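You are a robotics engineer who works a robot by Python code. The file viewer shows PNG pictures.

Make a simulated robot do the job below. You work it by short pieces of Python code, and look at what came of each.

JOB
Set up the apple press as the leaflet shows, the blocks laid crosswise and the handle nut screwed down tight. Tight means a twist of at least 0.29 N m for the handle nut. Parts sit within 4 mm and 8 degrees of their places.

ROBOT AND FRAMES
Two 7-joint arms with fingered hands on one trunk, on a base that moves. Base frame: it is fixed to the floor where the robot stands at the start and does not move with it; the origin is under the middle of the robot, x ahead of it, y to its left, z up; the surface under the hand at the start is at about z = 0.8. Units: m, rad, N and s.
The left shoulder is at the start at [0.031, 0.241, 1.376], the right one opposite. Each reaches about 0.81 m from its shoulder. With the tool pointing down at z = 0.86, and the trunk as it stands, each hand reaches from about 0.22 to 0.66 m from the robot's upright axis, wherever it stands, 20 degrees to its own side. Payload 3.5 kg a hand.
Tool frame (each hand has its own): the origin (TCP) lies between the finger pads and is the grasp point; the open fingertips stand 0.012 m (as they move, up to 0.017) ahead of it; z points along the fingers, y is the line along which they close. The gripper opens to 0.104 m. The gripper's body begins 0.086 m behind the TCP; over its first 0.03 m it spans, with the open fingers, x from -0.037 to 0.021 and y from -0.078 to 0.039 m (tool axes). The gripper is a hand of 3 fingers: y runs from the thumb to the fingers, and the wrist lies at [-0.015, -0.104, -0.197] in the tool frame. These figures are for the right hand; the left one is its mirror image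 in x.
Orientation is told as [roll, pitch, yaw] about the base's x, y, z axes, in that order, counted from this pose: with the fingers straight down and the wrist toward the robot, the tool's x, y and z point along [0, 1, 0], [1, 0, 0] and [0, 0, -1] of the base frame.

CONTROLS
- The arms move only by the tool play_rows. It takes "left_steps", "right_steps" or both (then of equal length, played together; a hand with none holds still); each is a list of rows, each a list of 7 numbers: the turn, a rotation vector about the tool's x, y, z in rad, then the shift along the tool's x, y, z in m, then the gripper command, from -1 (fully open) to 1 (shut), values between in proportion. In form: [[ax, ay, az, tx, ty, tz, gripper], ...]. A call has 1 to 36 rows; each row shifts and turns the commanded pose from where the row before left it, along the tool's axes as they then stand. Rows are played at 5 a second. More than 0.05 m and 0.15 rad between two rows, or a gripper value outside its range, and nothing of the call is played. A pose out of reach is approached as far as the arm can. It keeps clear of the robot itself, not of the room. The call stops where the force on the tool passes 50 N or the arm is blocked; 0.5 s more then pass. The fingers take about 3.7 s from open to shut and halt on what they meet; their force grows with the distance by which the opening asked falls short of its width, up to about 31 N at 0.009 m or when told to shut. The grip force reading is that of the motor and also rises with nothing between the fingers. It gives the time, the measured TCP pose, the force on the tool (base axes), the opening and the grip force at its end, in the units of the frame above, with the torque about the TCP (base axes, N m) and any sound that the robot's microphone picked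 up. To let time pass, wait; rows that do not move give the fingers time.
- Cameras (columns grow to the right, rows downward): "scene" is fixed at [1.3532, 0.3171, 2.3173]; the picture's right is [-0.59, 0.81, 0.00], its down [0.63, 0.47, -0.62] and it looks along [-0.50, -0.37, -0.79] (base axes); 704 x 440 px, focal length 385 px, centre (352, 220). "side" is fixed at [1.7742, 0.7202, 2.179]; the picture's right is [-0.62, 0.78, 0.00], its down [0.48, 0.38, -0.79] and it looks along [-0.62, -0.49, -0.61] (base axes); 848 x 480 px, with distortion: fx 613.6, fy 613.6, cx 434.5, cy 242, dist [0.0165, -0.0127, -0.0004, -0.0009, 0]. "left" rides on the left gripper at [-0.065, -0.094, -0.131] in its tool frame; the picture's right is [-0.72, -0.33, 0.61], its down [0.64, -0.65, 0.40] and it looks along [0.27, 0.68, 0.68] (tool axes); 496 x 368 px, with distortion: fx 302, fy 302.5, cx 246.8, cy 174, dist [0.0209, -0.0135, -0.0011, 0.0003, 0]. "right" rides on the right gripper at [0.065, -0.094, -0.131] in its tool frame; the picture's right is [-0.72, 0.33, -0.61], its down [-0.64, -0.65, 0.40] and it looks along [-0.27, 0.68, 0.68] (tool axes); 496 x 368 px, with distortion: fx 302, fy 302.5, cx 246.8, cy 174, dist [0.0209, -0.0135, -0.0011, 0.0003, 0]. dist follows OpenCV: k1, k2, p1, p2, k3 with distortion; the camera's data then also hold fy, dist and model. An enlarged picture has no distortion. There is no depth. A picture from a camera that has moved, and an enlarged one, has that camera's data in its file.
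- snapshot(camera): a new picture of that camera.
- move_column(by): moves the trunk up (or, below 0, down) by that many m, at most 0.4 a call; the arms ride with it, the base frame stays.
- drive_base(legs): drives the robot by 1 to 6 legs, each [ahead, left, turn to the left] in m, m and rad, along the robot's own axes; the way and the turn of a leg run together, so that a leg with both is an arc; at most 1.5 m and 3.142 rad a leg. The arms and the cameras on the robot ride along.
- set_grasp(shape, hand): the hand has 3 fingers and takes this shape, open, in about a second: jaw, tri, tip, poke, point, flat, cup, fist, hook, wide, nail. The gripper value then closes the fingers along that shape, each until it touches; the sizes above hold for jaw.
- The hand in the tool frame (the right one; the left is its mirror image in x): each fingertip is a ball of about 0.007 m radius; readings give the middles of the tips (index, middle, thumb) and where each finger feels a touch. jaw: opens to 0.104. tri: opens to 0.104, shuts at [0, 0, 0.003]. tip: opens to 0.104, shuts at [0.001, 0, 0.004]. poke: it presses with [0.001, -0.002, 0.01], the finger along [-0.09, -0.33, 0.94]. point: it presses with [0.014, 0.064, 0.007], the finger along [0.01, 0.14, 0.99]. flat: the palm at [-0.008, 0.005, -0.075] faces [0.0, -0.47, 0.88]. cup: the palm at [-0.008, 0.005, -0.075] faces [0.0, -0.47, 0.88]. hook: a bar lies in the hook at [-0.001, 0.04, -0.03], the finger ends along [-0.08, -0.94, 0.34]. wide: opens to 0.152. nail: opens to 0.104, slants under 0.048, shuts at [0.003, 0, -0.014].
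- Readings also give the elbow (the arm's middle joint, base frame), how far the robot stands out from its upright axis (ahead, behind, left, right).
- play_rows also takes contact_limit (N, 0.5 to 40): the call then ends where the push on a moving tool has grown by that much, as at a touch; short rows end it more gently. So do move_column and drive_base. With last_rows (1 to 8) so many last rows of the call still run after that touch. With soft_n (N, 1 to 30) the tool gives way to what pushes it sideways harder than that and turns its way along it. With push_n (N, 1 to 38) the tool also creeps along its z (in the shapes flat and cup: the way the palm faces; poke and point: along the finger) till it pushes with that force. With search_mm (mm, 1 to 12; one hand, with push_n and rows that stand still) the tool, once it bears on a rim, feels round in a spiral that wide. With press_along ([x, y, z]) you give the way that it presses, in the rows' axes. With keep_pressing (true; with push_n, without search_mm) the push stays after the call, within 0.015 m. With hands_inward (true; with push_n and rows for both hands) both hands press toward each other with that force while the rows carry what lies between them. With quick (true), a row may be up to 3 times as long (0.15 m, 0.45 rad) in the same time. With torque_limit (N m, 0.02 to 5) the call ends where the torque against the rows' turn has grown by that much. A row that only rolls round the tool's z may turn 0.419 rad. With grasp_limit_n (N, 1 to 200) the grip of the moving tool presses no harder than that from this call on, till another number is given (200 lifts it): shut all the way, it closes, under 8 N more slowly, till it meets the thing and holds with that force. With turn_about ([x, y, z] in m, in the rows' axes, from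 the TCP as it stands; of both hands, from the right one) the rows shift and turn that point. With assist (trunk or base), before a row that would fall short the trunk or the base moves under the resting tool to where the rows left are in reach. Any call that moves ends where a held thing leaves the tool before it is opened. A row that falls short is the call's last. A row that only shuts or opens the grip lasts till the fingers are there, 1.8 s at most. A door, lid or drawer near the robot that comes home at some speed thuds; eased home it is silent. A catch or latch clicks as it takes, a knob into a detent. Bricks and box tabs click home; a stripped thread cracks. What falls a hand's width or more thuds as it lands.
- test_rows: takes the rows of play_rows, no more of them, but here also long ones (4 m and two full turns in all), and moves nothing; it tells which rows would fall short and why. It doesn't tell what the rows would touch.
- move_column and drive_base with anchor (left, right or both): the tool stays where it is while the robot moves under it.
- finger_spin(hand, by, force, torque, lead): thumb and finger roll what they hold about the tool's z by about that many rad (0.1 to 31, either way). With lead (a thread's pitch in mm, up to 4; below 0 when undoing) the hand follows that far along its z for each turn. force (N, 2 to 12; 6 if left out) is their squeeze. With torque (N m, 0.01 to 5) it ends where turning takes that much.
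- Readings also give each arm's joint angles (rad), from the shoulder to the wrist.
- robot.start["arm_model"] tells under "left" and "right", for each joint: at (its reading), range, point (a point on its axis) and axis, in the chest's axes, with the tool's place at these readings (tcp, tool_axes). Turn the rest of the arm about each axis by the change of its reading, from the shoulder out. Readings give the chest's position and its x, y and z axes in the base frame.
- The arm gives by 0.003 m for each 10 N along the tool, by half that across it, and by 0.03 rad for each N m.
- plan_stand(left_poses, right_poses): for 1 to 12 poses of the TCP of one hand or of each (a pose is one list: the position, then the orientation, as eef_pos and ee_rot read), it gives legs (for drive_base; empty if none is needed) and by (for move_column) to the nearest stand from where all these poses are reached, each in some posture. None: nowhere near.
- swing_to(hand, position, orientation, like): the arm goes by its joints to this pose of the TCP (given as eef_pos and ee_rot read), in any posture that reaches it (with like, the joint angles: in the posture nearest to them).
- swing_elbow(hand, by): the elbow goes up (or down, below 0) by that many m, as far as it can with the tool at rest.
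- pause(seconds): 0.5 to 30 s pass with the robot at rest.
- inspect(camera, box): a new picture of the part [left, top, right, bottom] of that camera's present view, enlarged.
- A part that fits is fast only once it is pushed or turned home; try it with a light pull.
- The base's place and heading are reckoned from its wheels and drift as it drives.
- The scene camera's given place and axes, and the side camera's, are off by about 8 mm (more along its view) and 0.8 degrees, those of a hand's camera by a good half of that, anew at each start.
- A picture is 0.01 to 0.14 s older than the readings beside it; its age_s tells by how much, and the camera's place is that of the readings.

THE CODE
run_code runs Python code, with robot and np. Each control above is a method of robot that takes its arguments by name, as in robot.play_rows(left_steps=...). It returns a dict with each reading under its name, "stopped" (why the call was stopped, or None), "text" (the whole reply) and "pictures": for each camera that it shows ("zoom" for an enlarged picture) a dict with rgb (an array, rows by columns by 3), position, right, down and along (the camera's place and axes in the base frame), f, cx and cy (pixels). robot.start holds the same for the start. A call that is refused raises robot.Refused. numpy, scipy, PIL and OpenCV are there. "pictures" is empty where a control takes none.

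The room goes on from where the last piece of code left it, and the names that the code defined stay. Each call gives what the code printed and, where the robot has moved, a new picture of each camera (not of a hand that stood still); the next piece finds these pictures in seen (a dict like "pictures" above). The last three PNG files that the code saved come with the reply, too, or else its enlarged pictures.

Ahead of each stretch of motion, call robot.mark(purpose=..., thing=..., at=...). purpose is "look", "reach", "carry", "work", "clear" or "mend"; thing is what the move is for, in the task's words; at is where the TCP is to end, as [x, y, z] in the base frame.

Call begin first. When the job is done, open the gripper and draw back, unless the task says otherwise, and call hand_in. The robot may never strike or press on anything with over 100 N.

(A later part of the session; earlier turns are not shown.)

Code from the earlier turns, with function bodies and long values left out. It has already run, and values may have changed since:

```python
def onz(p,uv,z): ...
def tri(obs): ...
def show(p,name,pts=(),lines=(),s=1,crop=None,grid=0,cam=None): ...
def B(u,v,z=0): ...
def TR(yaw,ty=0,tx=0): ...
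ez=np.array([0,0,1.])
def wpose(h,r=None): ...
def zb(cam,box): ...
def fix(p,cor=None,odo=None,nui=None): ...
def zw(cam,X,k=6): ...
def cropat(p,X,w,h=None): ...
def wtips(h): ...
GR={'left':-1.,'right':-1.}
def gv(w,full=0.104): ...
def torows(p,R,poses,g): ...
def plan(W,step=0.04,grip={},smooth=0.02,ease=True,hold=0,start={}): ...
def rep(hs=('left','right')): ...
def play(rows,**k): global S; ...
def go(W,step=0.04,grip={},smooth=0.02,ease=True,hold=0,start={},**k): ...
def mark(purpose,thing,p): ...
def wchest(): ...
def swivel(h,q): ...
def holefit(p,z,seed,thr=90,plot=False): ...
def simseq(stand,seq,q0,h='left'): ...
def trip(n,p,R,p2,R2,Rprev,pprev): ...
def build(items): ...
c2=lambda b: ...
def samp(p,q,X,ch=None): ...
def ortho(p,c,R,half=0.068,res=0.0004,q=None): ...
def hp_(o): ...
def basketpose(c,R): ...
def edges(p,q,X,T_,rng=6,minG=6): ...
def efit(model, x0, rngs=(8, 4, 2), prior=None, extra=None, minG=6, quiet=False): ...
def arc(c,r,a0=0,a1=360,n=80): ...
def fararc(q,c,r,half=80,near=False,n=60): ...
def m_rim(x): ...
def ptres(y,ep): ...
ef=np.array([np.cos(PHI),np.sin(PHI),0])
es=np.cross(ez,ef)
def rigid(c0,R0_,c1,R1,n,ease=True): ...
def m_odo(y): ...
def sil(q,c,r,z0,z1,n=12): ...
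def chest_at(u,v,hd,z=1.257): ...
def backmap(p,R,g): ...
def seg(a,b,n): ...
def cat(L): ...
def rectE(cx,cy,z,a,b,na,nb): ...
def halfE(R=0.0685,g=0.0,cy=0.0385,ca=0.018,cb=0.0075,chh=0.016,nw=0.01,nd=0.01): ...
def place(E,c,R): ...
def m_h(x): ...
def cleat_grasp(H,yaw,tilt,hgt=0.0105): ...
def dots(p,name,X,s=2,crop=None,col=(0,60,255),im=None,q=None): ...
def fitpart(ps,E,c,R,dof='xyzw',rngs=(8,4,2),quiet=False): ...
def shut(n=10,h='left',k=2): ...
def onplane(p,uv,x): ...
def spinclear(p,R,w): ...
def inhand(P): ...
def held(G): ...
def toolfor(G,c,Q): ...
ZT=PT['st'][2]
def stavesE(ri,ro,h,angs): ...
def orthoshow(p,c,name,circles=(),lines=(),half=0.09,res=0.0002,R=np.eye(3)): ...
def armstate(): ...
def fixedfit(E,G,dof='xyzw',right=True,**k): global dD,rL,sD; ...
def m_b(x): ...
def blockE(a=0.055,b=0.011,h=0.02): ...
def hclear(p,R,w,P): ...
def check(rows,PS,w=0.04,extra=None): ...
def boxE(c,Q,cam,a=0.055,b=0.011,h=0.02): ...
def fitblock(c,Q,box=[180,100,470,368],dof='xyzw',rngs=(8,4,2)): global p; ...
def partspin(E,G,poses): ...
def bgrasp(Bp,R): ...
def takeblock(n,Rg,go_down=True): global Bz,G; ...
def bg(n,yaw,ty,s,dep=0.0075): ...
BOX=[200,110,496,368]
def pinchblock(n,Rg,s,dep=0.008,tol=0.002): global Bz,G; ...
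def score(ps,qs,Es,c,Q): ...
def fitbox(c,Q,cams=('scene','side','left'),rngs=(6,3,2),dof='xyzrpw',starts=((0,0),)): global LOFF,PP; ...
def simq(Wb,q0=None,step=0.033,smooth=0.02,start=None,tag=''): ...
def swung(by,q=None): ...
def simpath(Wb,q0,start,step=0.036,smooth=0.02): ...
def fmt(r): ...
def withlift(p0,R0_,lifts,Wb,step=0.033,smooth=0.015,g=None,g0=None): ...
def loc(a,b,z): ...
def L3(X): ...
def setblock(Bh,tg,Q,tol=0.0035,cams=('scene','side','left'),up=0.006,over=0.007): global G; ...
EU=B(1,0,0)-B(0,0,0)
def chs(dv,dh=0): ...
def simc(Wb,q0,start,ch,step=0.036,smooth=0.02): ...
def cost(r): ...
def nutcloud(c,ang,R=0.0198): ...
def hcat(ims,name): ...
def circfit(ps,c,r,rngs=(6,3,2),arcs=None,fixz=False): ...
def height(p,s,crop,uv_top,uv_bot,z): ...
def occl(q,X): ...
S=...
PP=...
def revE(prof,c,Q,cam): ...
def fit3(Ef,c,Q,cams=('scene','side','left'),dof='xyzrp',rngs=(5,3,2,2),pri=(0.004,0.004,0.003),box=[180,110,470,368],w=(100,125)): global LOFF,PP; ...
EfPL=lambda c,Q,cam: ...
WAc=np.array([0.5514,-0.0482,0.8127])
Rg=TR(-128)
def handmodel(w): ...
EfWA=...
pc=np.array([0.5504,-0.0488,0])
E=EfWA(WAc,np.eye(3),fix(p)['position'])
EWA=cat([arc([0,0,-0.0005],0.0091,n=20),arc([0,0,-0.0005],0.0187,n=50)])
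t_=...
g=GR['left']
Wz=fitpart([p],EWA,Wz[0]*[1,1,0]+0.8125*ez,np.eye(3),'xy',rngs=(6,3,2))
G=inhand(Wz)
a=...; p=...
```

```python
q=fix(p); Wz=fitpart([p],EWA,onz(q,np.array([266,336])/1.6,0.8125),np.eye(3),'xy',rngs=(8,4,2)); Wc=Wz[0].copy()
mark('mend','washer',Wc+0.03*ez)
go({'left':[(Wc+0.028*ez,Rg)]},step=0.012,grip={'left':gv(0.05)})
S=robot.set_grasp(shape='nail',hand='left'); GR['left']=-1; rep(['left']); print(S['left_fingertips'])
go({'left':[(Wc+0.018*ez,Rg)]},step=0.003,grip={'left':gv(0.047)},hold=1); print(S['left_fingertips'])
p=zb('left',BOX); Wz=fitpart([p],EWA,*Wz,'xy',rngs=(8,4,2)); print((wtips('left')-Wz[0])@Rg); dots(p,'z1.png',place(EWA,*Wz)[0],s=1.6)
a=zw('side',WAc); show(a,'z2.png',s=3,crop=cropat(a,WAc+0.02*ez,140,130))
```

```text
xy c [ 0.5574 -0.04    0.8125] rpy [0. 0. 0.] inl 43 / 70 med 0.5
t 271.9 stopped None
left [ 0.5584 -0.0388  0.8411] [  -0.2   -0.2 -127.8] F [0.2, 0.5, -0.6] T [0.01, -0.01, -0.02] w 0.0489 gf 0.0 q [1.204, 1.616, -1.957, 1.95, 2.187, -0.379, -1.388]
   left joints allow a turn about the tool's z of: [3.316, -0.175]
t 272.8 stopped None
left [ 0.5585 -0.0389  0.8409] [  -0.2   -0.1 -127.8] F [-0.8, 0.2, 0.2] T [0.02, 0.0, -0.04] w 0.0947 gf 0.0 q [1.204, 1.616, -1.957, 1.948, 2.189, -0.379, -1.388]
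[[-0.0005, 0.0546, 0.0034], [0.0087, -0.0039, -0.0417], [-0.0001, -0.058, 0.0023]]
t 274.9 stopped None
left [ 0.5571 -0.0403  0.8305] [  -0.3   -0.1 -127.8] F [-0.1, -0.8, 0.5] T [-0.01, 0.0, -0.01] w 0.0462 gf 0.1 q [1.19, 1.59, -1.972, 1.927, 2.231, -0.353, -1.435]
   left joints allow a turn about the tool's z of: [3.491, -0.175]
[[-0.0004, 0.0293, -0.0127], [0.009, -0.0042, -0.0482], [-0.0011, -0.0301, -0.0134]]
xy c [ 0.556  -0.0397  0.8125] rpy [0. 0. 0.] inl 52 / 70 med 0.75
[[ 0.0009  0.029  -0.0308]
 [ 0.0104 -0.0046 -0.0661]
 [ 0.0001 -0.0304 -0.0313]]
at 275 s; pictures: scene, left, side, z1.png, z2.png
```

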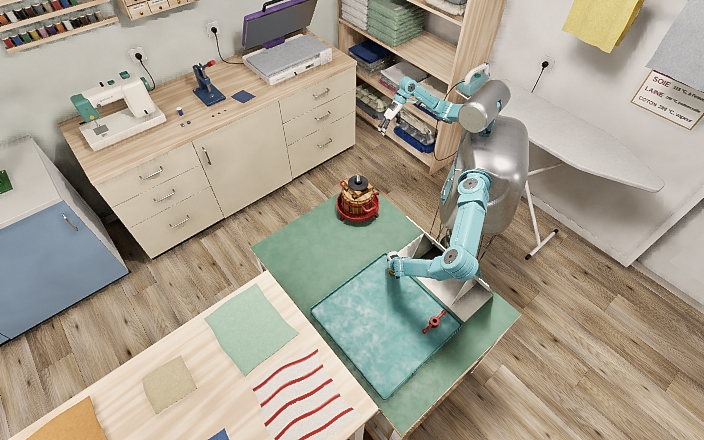

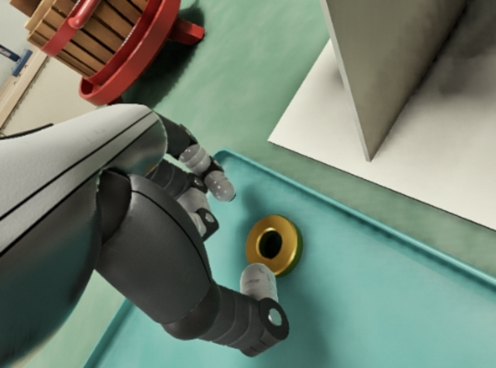

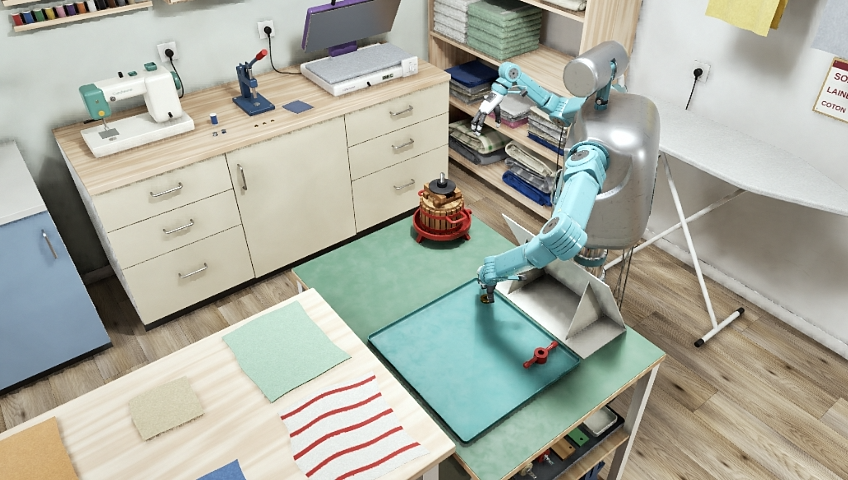

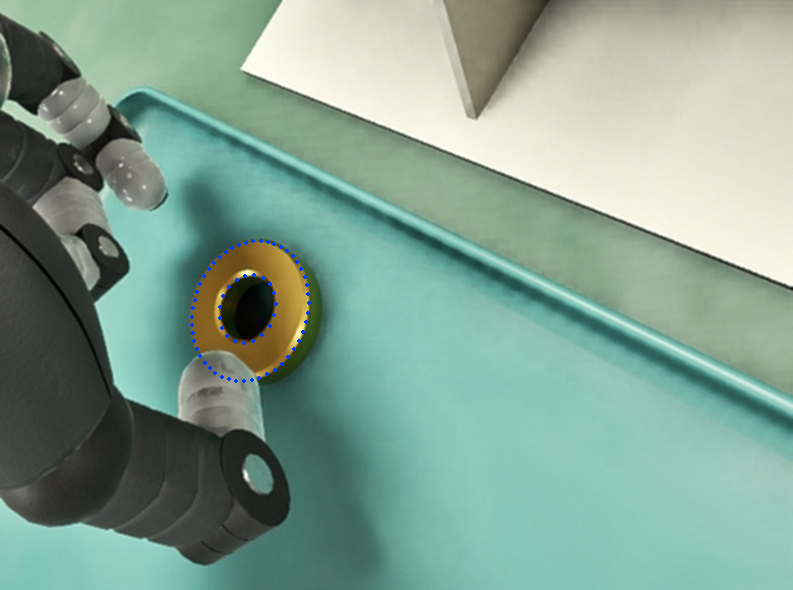

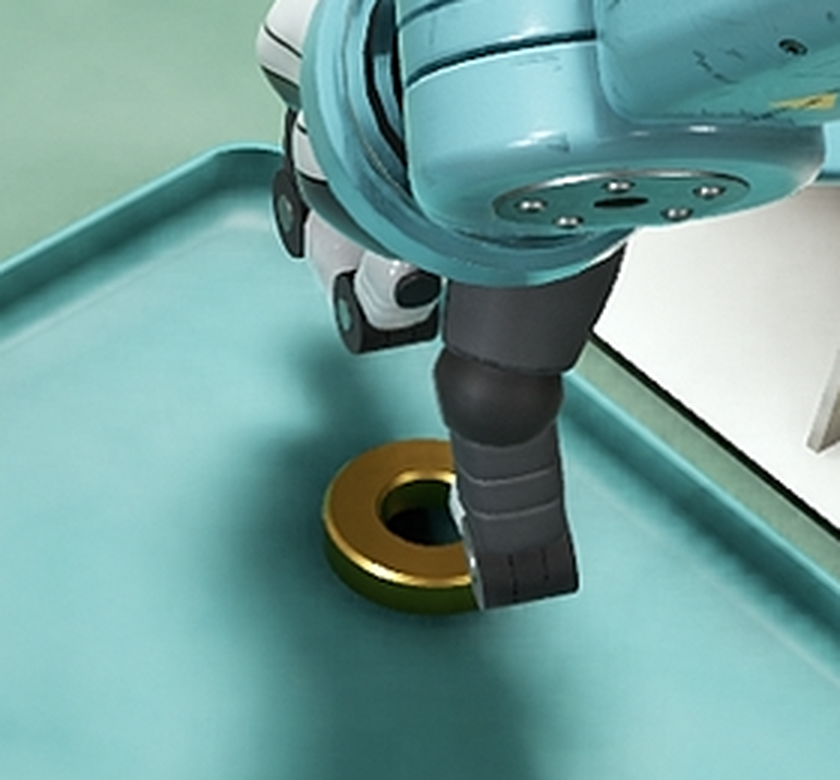

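```python
p0=wpose('left')[0]
go({'left':[(p0-0.021*ez+Rg@[-0.0005,0.0007,0],Rg)]},step=0.009,hold=1)
p=zb('left',BOX); Wz=fitpart([p],EWA,*Wz,'xy',rngs=(8,4,2)); t_=((wtips('left')-Wz[0])@Rg)[[0,2]]; print(t_); dots(p,'z1.png',place(EWA,*Wz)[0],s=1.6)
m=t_.mean(0)*[1,1,0]
if np.linalg.norm(m)<0.003:
    p0=wpose('left')[0]
    go({'left':[(p0-Rg@m-0.002*ez,Rg),(p0-Rg@m-0.014*ez,Rg)]},step=0.002,smooth=0,ease=False,contact_limit=2)
    p=zb('left',BOX); Wz=fitpart([p],EWA,*Wz,'xy',rngs=(8,4,2)); t_=((wtips('left')-Wz[0])@Rg)[[0,2]]; print(t_); dots(p,'z2.png',place(EWA,*Wz)[0],s=1.6)
a=zw('side',WAc); show(a,'z3.png',s=3,crop=cropat(a,WAc+0.02*ez,140,130))
```

```text
t 276.3 stopped None
left [ 0.5561 -0.0406  0.8091] [   0.5    0.1 -128.5] F [0.4, -0.8, 0.8] T [-0.03, 0.01, 0.0] w 0.0459 gf 0.0 q [1.148, 1.529, -1.99, 1.876, 2.325, -0.298, -1.546]
   left joints allow a turn about the tool's z of: [3.491, -0.175]
xy c [ 0.5577 -0.0392  0.8125] rpy [0. 0. 0.] inl 56 / 70 med 0.5
[[-0.0016  0.0326 -0.0098]
 [-0.0023 -0.0279 -0.0119]]
at 276 s; pictures: scene, left, side, z1.png, z3.png
```

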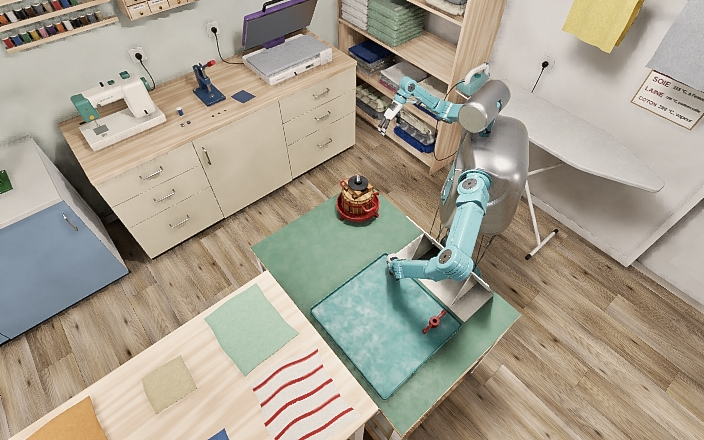

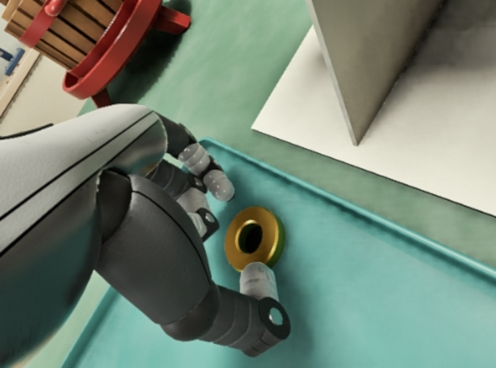

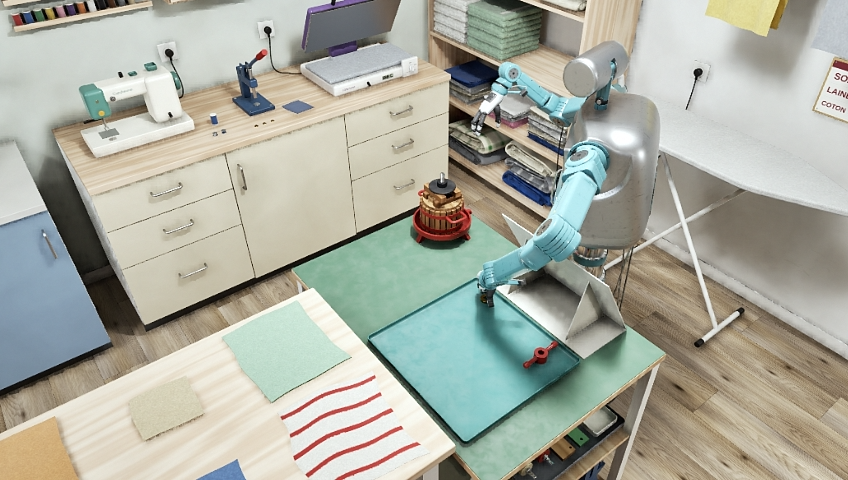

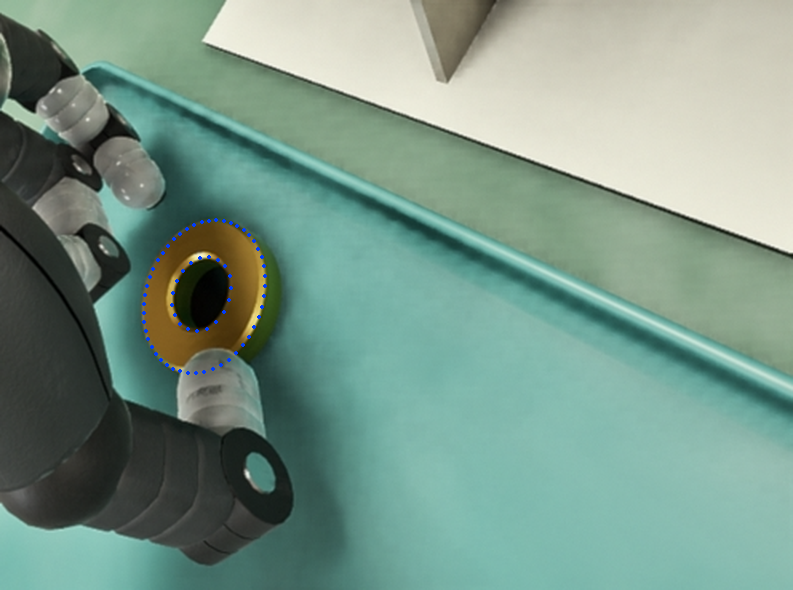

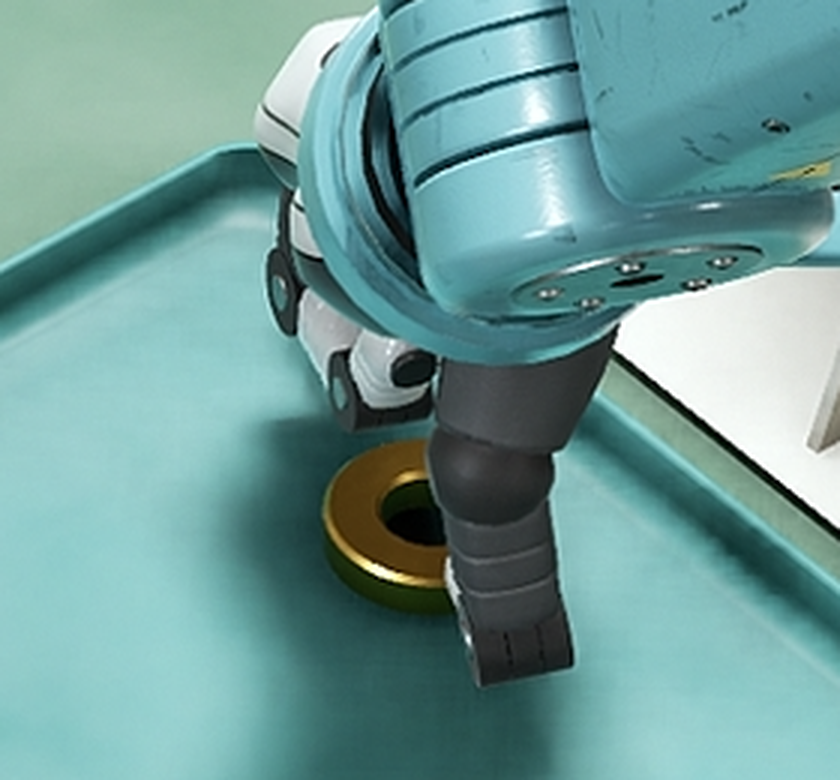

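```python
p0=wpose('left')[0]; d=np.array([0.0022,0.0006,0])
go({'left':[(p0+d-0.002*ez,Rg),(p0+d-0.014*ez,Rg)]},step=0.002,smooth=0,ease=False,contact_limit=2)
p=zb('left',BOX); Wz=fitpart([p],EWA,*Wz,'xy',rngs=(8,4,2)); t_=((wtips('left')-Wz[0])@Rg)[[0,2]]; print(t_,inhand(Wz)[0],S['left_fingertips']); dots(p,'z2.png',np.vstack([place(EWA,*Wz)[0],wtips('left')]),s=2)
a=zw('side',WAc); show(a,'z3.png',s=3,crop=cropat(a,WAc+0.02*ez,140,130))
```

```text
t 278.8 stopped stopped in row 9 (left hand): the force on the tool changed by as much as was asked; the commanded pose now lies on the row's line, as far along as the tool got
left [ 0.5593 -0.0408  0.7977] [  -0.2    0.3 -127.8] F [1.0, -0.2, 0.6] T [-0.02, 0.01, 0.02] w 0.0468 gf 0.0 q [1.108, 1.499, -1.977, 1.831, 2.429, -0.291, -1.641]
   left_touch: [[-0.0036, 0.0274, -0.0062], -, -]
   left joints allow a turn about the tool's z of: [3.491, -1.222]
   stopped in row 9 (left hand): the force on the tool changed by as much as was asked; the commanded pose now lies on the row's line, as far along as the tool got
xy c [ 0.5568 -0.04    0.8125] rpy [0. 0. 0.] inl 42 / 70 med 0.75
[[ 0.0011  0.0306 -0.    ]
 [ 0.0004 -0.0308 -0.0007]] [-0.0026  0.0008 -0.0148] [[-0.0016, 0.0314, -0.015], [0.0092, -0.0041, -0.0478], [-0.0021, -0.03, -0.0153]]
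at 279 s; pictures: scene, left, side, z2.png, z3.png
```

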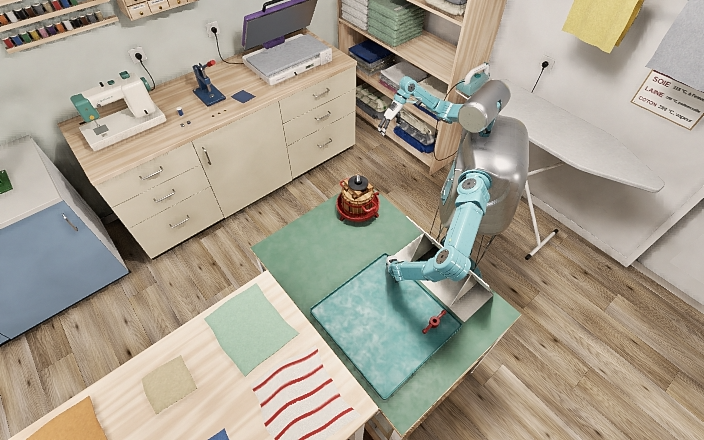

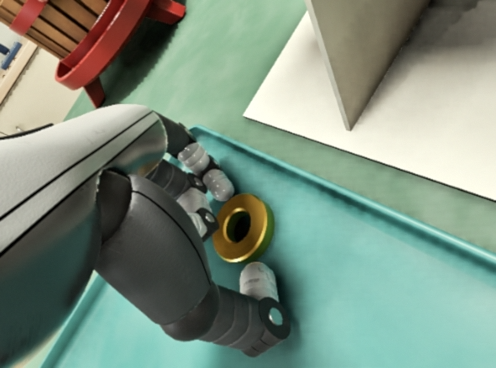

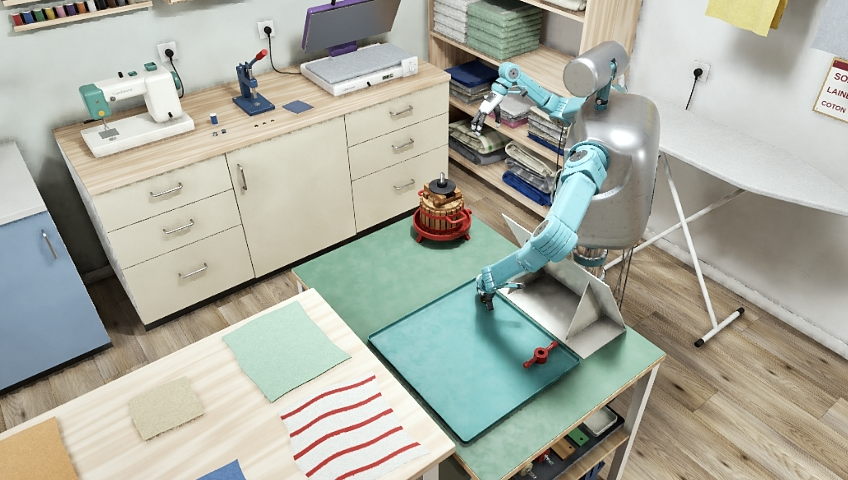

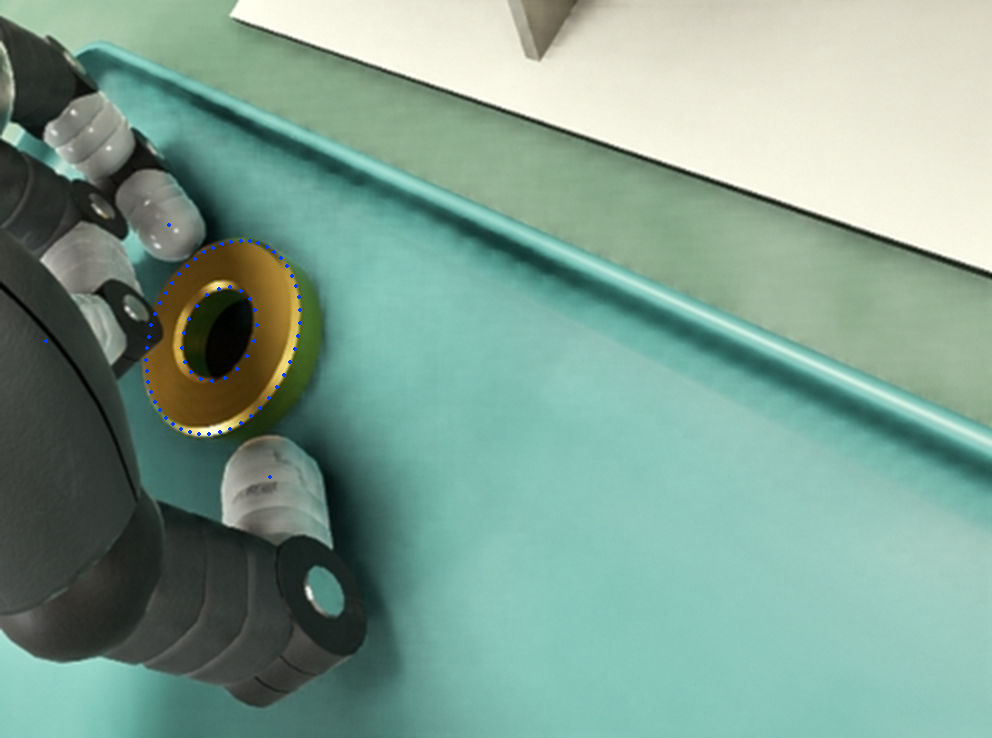

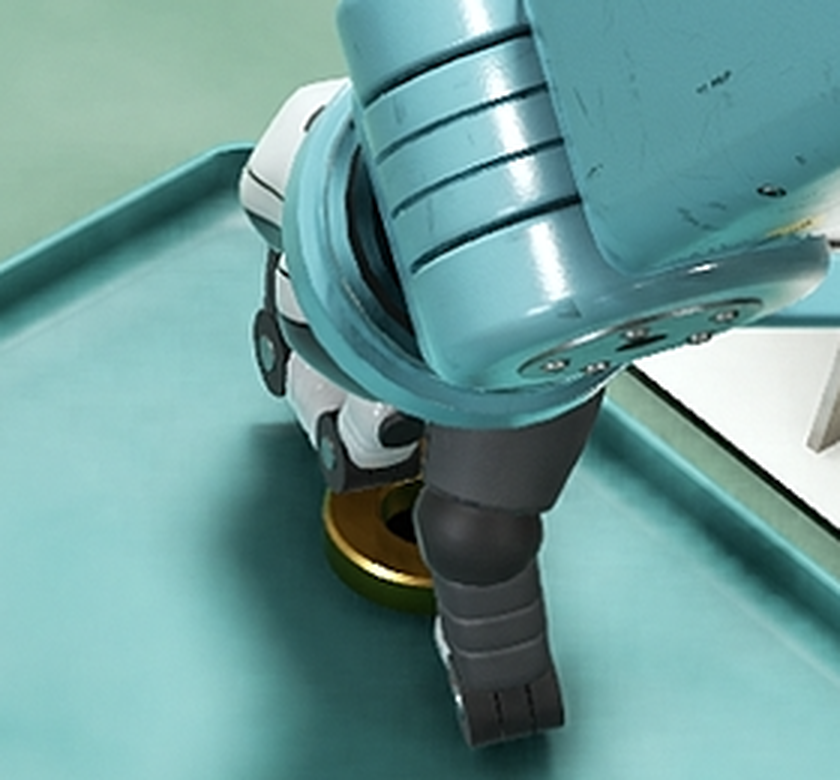

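```python
g=GR['left']
play({'left':[[0,0,0,0,0,0,g],[0,0,0,0,0,0,g],[0,0,0,0,0,0,1],[0,0,0,0,0,0,1]]},push_n=3,grasp_limit_n=5); print(S['left_fingertips'])
p=zb('left',BOX); Wz=fitpart([p],EWA,*Wz,'xy',rngs=(8,4,2)); t_=((wtips('left')-Wz[0])@Rg)[[0,2]]; G=inhand(Wz); print(t_,G[0]); dots(p,'z2.png',np.vstack([place(EWA,*Wz)[0],wtips('left')]),s=2)
```

```text
t 281.0 stopped None
left [ 0.5591 -0.0387  0.7968] [  -0.2    0.2 -127.8] F [-0.6, 1.1, 4.7] T [0.01, -0.03, 0.02] w 0.0332 gf 5.3 q [1.096, 1.497, -1.969, 1.822, 2.459, -0.293, -1.67]
   left_mean force: [0.0, -0.27, 2.77]
   left_touch: [[-0.003, 0.0181, -0.012], -, [-0.0018, -0.02, -0.0133]]
   right_mean force: [0.1, -0.15, -0.07]
   left joints allow a turn about the tool's z of: [3.491, -1.222]
[[-0.0015, 0.0229, -0.0145], [0.0083, -0.0028, -0.0563], [-0.0007, -0.0255, -0.0148]]
xy c [ 0.5578 -0.0372  0.8125] rpy [0. 0. 0.] inl 53 / 70 med 0.75
[[ 0.0006  0.0233  0.0013]
 [ 0.0012 -0.0251  0.0008]] [-0.002  -0.0005 -0.0157]
at 281 s; pictures: scene, left, side, z2.png
```

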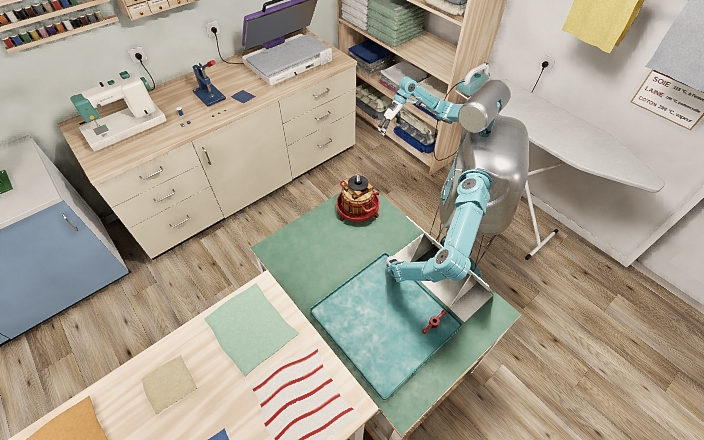

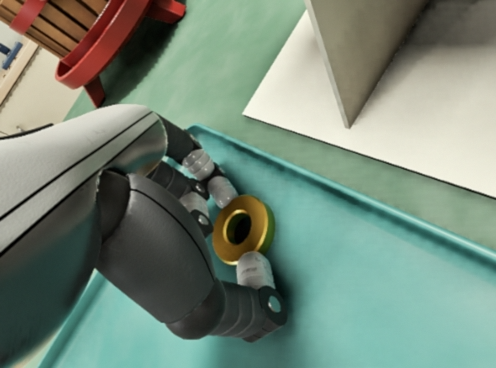

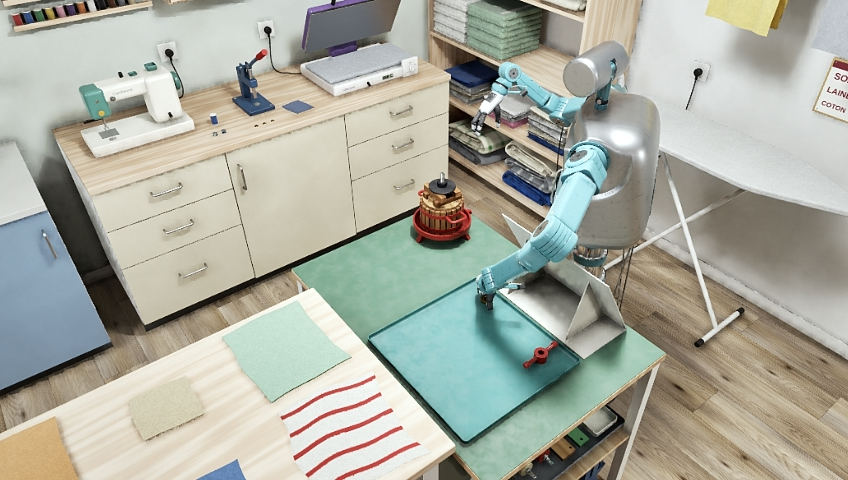

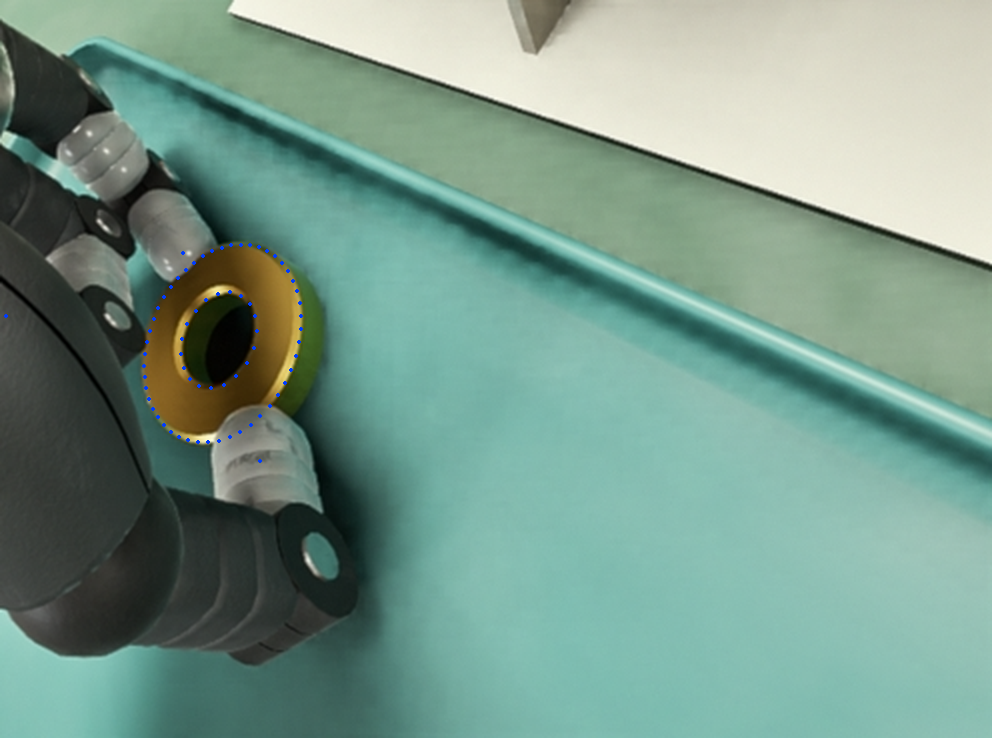

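```python
mark('carry','washer',loc(0,0,1.035))
p0,R0_=wpose('left'); play({'left':torows(p0,R0_,[(p0+z*ez,R0_) for z in(0.003,0.009,0.016)],[1]*3)}); print(S['left_fingertips'])
p=zb('left',BOX); dots(p,'z2.png',place(EWA,*held(G))[0],s=2)
a=zw('side',WAc); show(a,'z3.png',s=3,crop=cropat(a,WAc+0.02*ez,140,130))
p0,R0_=wpose('left'); Rt=TR(-65)
hov=loc(0,0,ZT+0.008+0.012)-Rt@G[0]
Wb=[(p0+0.08*ez+0.02*EU,R0_),(B(0.63,-0.1,1.0),TR(-100)),(hov+0.055*ef+0.04*es+0.006*ez,TR(-70)),(hov,Rt)]
rows,PS=plan({'left':Wb},step=0.027,smooth=0.02); ok=check(rows,PS,0.036); print(L3([a for a,b in PS['left'][-6:]]))
```

```text
t 282.1 stopped None
left [ 0.5603 -0.0394  0.8133] [  -0.2    0.2 -127.8] F [0.1, 0.5, -0.1] T [-0.01, 0.0, 0.01] w 0.0325 gf 5.1 q [1.134, 1.541, -1.962, 1.869, 2.337, -0.321, -1.546]
   left_touch: [[-0.0007, 0.0182, -0.0138], -, [-0.0028, -0.0188, -0.0139]]
   left joints allow a turn about the tool's z of: [3.491, -0.175]
[[-0.0015, 0.0229, -0.0145], [0.0083, -0.0028, -0.0563], [-0.0007, -0.0255, -0.0148]]
24 rows q [ 1.62  0.46 -1.51  1.8   0.9  -1.52  1.43] sw 88.8 err 0.0 clear [0.124 0.102 0.067 0.071 0.042] lim [1.35 0.86 0.61 0.51 0.58 0.48 1.52] dq 0.19 spin 0.0082 every row is in reach
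[[0.0789 0.0674 1.0543]
 [0.0622 0.0489 1.0613]
 [0.0434 0.032  1.0638]
 [0.0227 0.0163 1.0625]
 [0.0079 0.0054 1.0609]
 [0.0018 0.001  1.0602]]
at 282 s; pictures: scene, left, side, z2.png, z3.png
```

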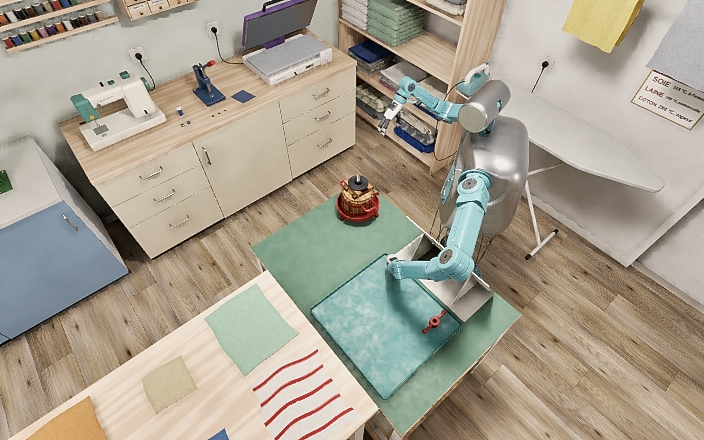

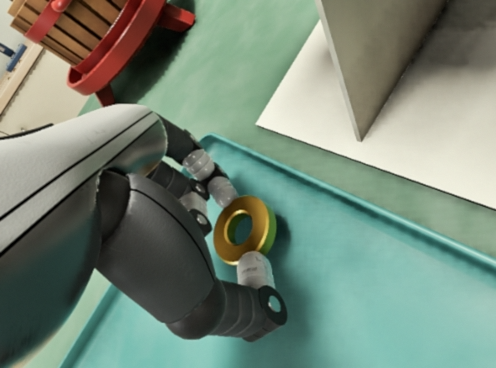

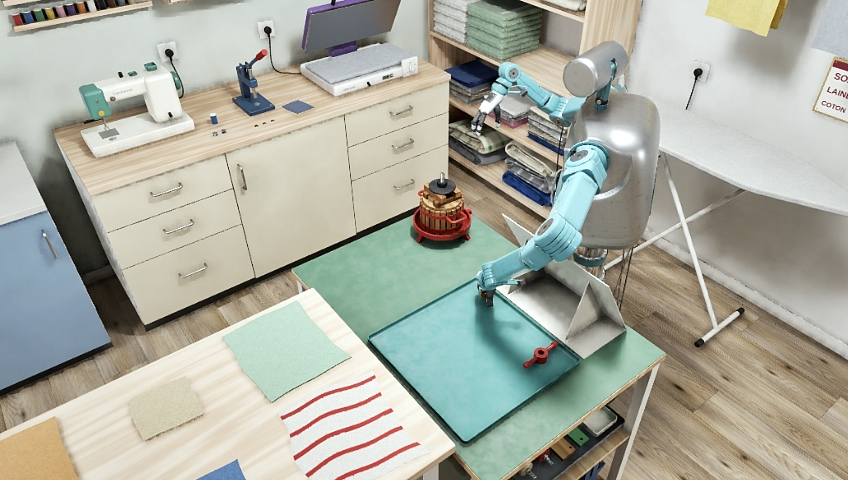

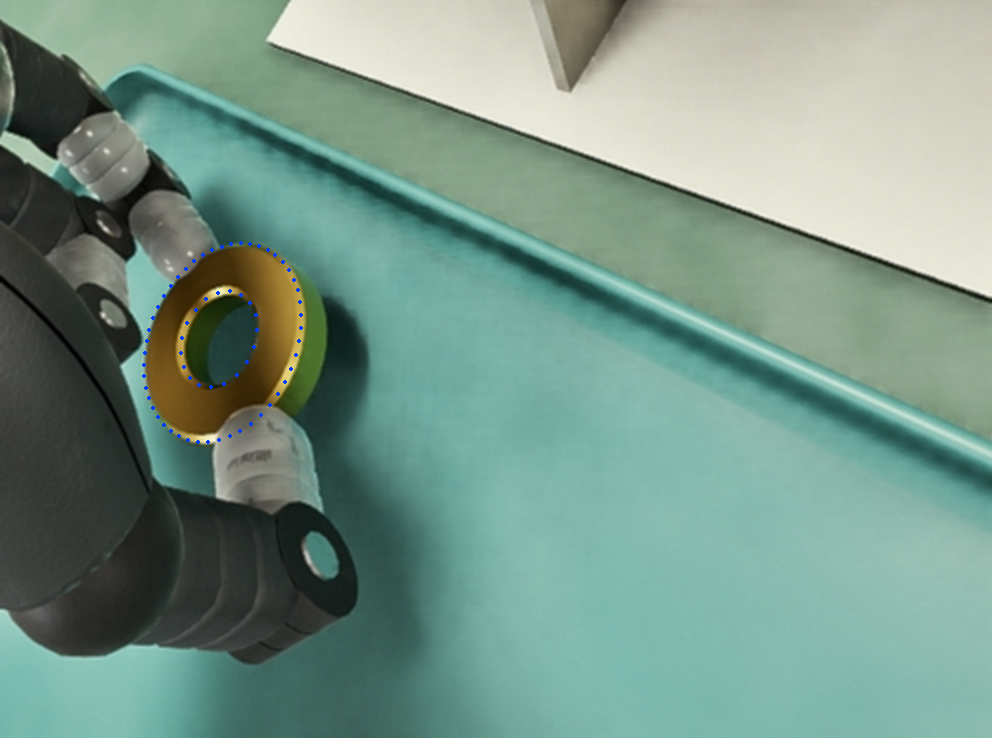

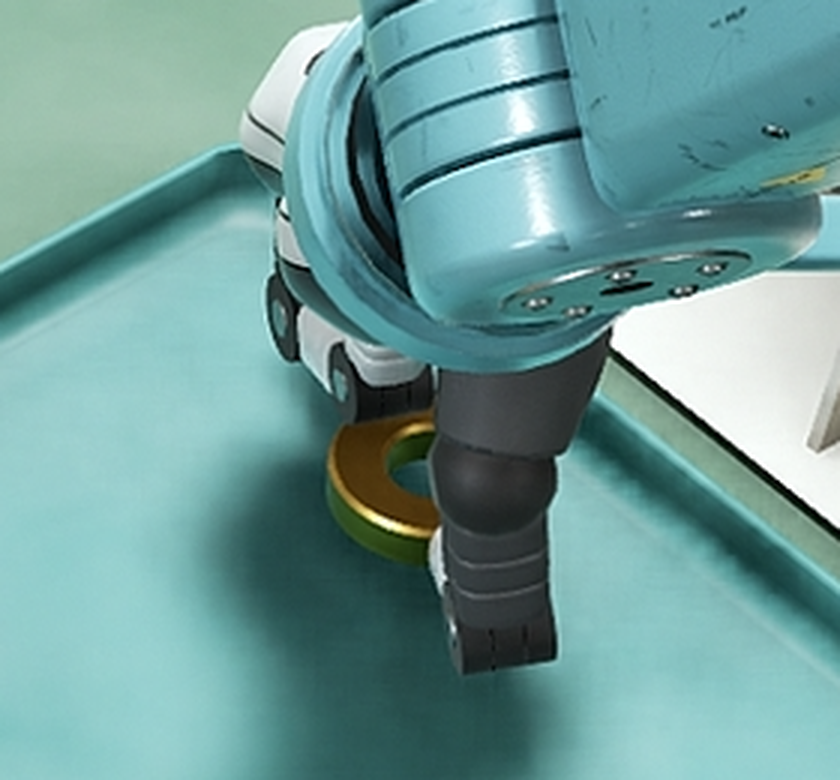

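```python
play(rows); armstate()
PRWA=[(0.0091,-0.0005,'all',18),(0.0188,-0.0006,'far',24),(0.019,-0.0075,'near',24)]
Wz=fit3(EfWA,*held(G),w=(60,75),rngs=(4,3,2,2)); print('pred',L3(held(G)[0]),inhand(Wz)[0])
```

```text
t 287.4 stopped None
left [ 0.3595 -0.3777  1.0618] [ -0.1   0.  -64.7] F [0.0, 0.5, -0.8] T [0.0, 0.02, -0.01] w 0.0322 gf 4.4 q [1.614, 0.459, -1.503, 1.796, 0.902, -1.527, 1.421]
   left_touch: [[-0.0016, 0.0189, -0.0138], -, [-0.0022, -0.0194, -0.014]]
   left joints allow a turn about the tool's z of: [2.443, -1.92]
swivel 88.4 clear [0.129 0.151 0.252 0.295 0.27 ] chest [0.099, 0.0759, 1.2569]
ef,es,z [ 0.001  -0.0015  1.076 ] axis tilt(ef,es) deg [-0.5 -0. ] yaw 63.1 left offset [-0.0002  0.0009  0.0002] inl [44, 48, 54] / 66
pred [-0.     -0.0013  1.0775] [-0.0014  0.0004 -0.0142]
at 287 s; pictures: scene, left, side, z1.png
```

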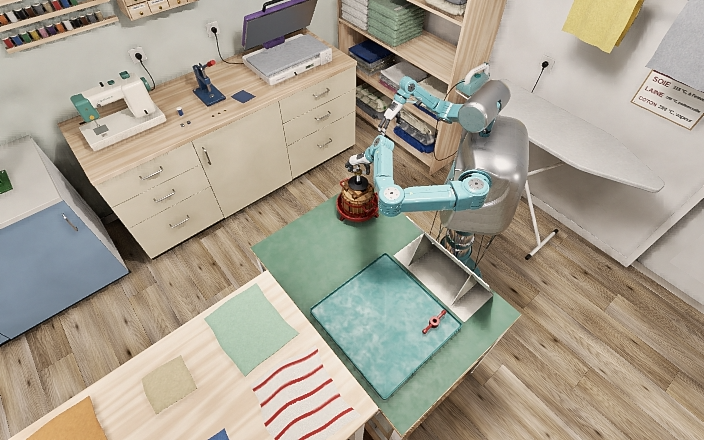

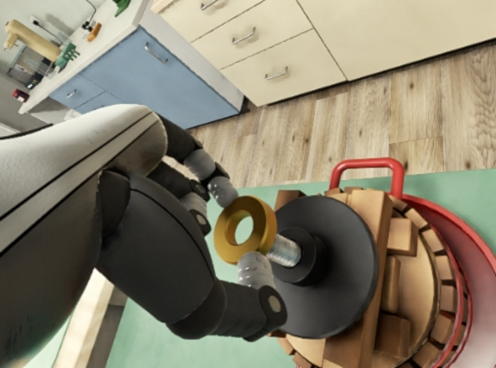

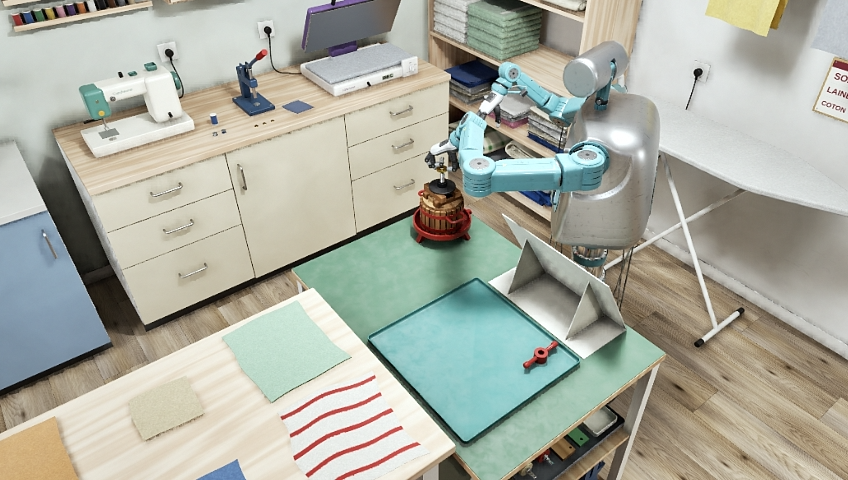

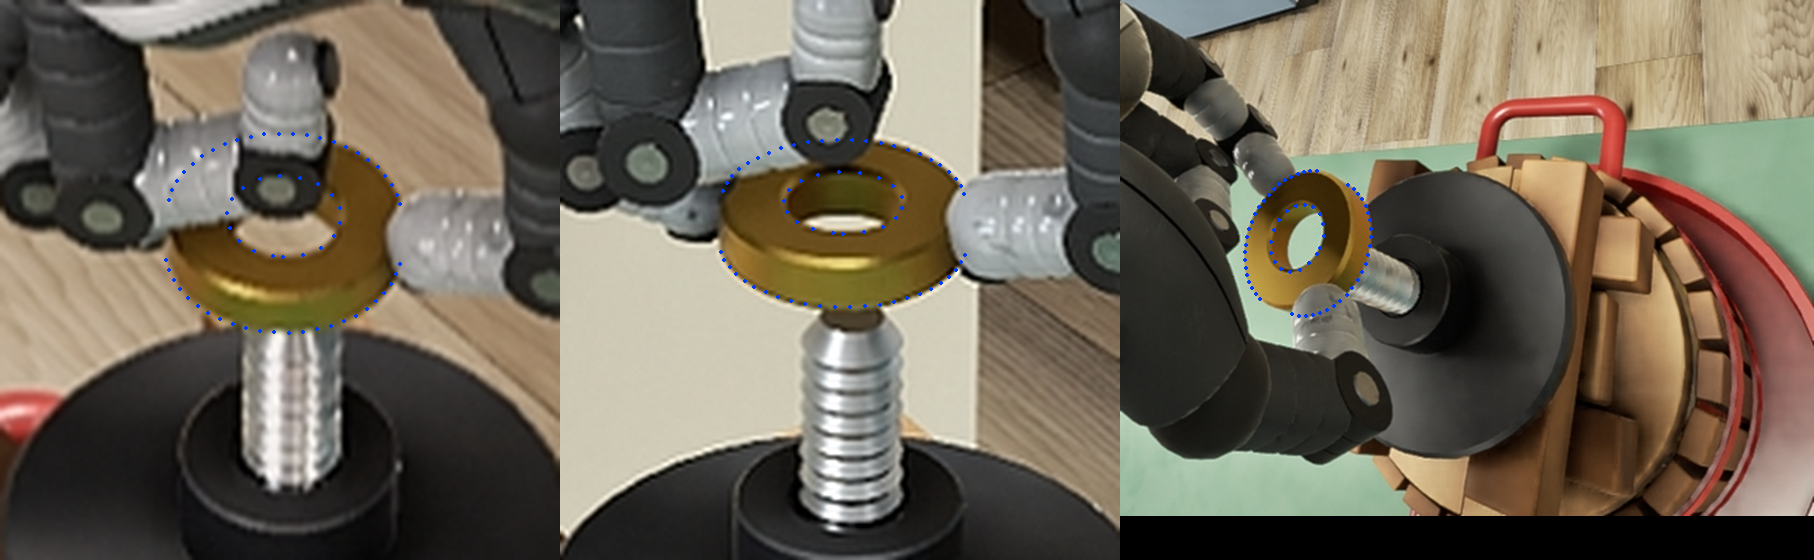

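```python
G=inhand(Wz); p0,R0_=wpose('left'); dxy=-0.0005*ef+0.0017*es
cr=[np.array(cropat(p,Wz[0]-0.015*ez,w)[:2]) for p,w in zip(PP[:2],(60,75))]
X,e=tri([(fix(PP[0]),cr[0]+np.array([275,187])/(280/60)),(fix(PP[1]),cr[1]+np.array([268,122])/(280/75))]); print('DIP',(X-Wz[0])@R0_,e)
go({'left':[(p0+dxy-0.005*ez,None),(p0+dxy-0.012*ez,None)]},step=0.004,smooth=0,ease=False)
Wz=fit3(EfWA,*held(G),w=(60,75),rngs=(4,3,2,2)); G=inhand(Wz); d=loc(0.0005,0.0002,1.046)-Wz[0]; print(d)
if np.linalg.norm(d[:2])<0.002:
    p0=wpose('left')[0]
    go({'left':[(p0+d*[1,1,0]-0.002*ez,None),(p0+d,None)]},step=0.0025,smooth=0,ease=False,contact_limit=2)
    Wz=fit3(EfWA,*held(G),w=(60,75),rngs=(4,3,2,2))
```

```text
DIP [ 0.0193 -0.0018 -0.0256] [0.0, 0.0]
t 288.4 stopped None
left [ 0.3593 -0.375   1.0476] [ -0.1   0.  -64.8] F [0.5, 0.5, -1.8] T [-0.01, -0.03, 0.01] w 0.0322 gf 5.2 q [1.59, 0.464, -1.513, 1.805, 0.876, -1.515, 1.433]
   left_touch: [[-0.0021, 0.0179, -0.0145], -, [-0.0021, -0.0194, -0.0143]]
   left joints allow a turn about the tool's z of: [2.618, -1.92]
ef,es,z [0.0008 0.0007 1.0641] axis tilt(ef,es) deg [-0.3 -0.2] yaw 63.0 left offset [-0.0006  0.0006  0.    ] inl [44, 48, 52] / 66
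[-0.0005 -0.0004 -0.0181]
t 290.3 stopped None
left [ 0.3594 -0.3754  1.0302] [ -0.2   0.  -64.8] F [0.5, 0.6, -0.2] T [-0.01, 0.0, 0.05] w 0.0322 gf 4.8 q [1.555, 0.464, -1.532, 1.801, 0.836, -1.494, 1.447]
   left_touch: [[-0.0016, 0.0183, -0.0138], -, [-0.0025, -0.0189, -0.0139]]
   left joints allow a turn about the tool's z of: [2.443, -1.92]
ef,es,z [0.0013 0.001  1.0463] axis tilt(ef,es) deg [-0.  -0.6] yaw 63.0 left offset [0.0014 0.0001 0.0003] inl [36, 46, 20] / 66
at 290 s; pictures: scene, left, side, z1.png
```

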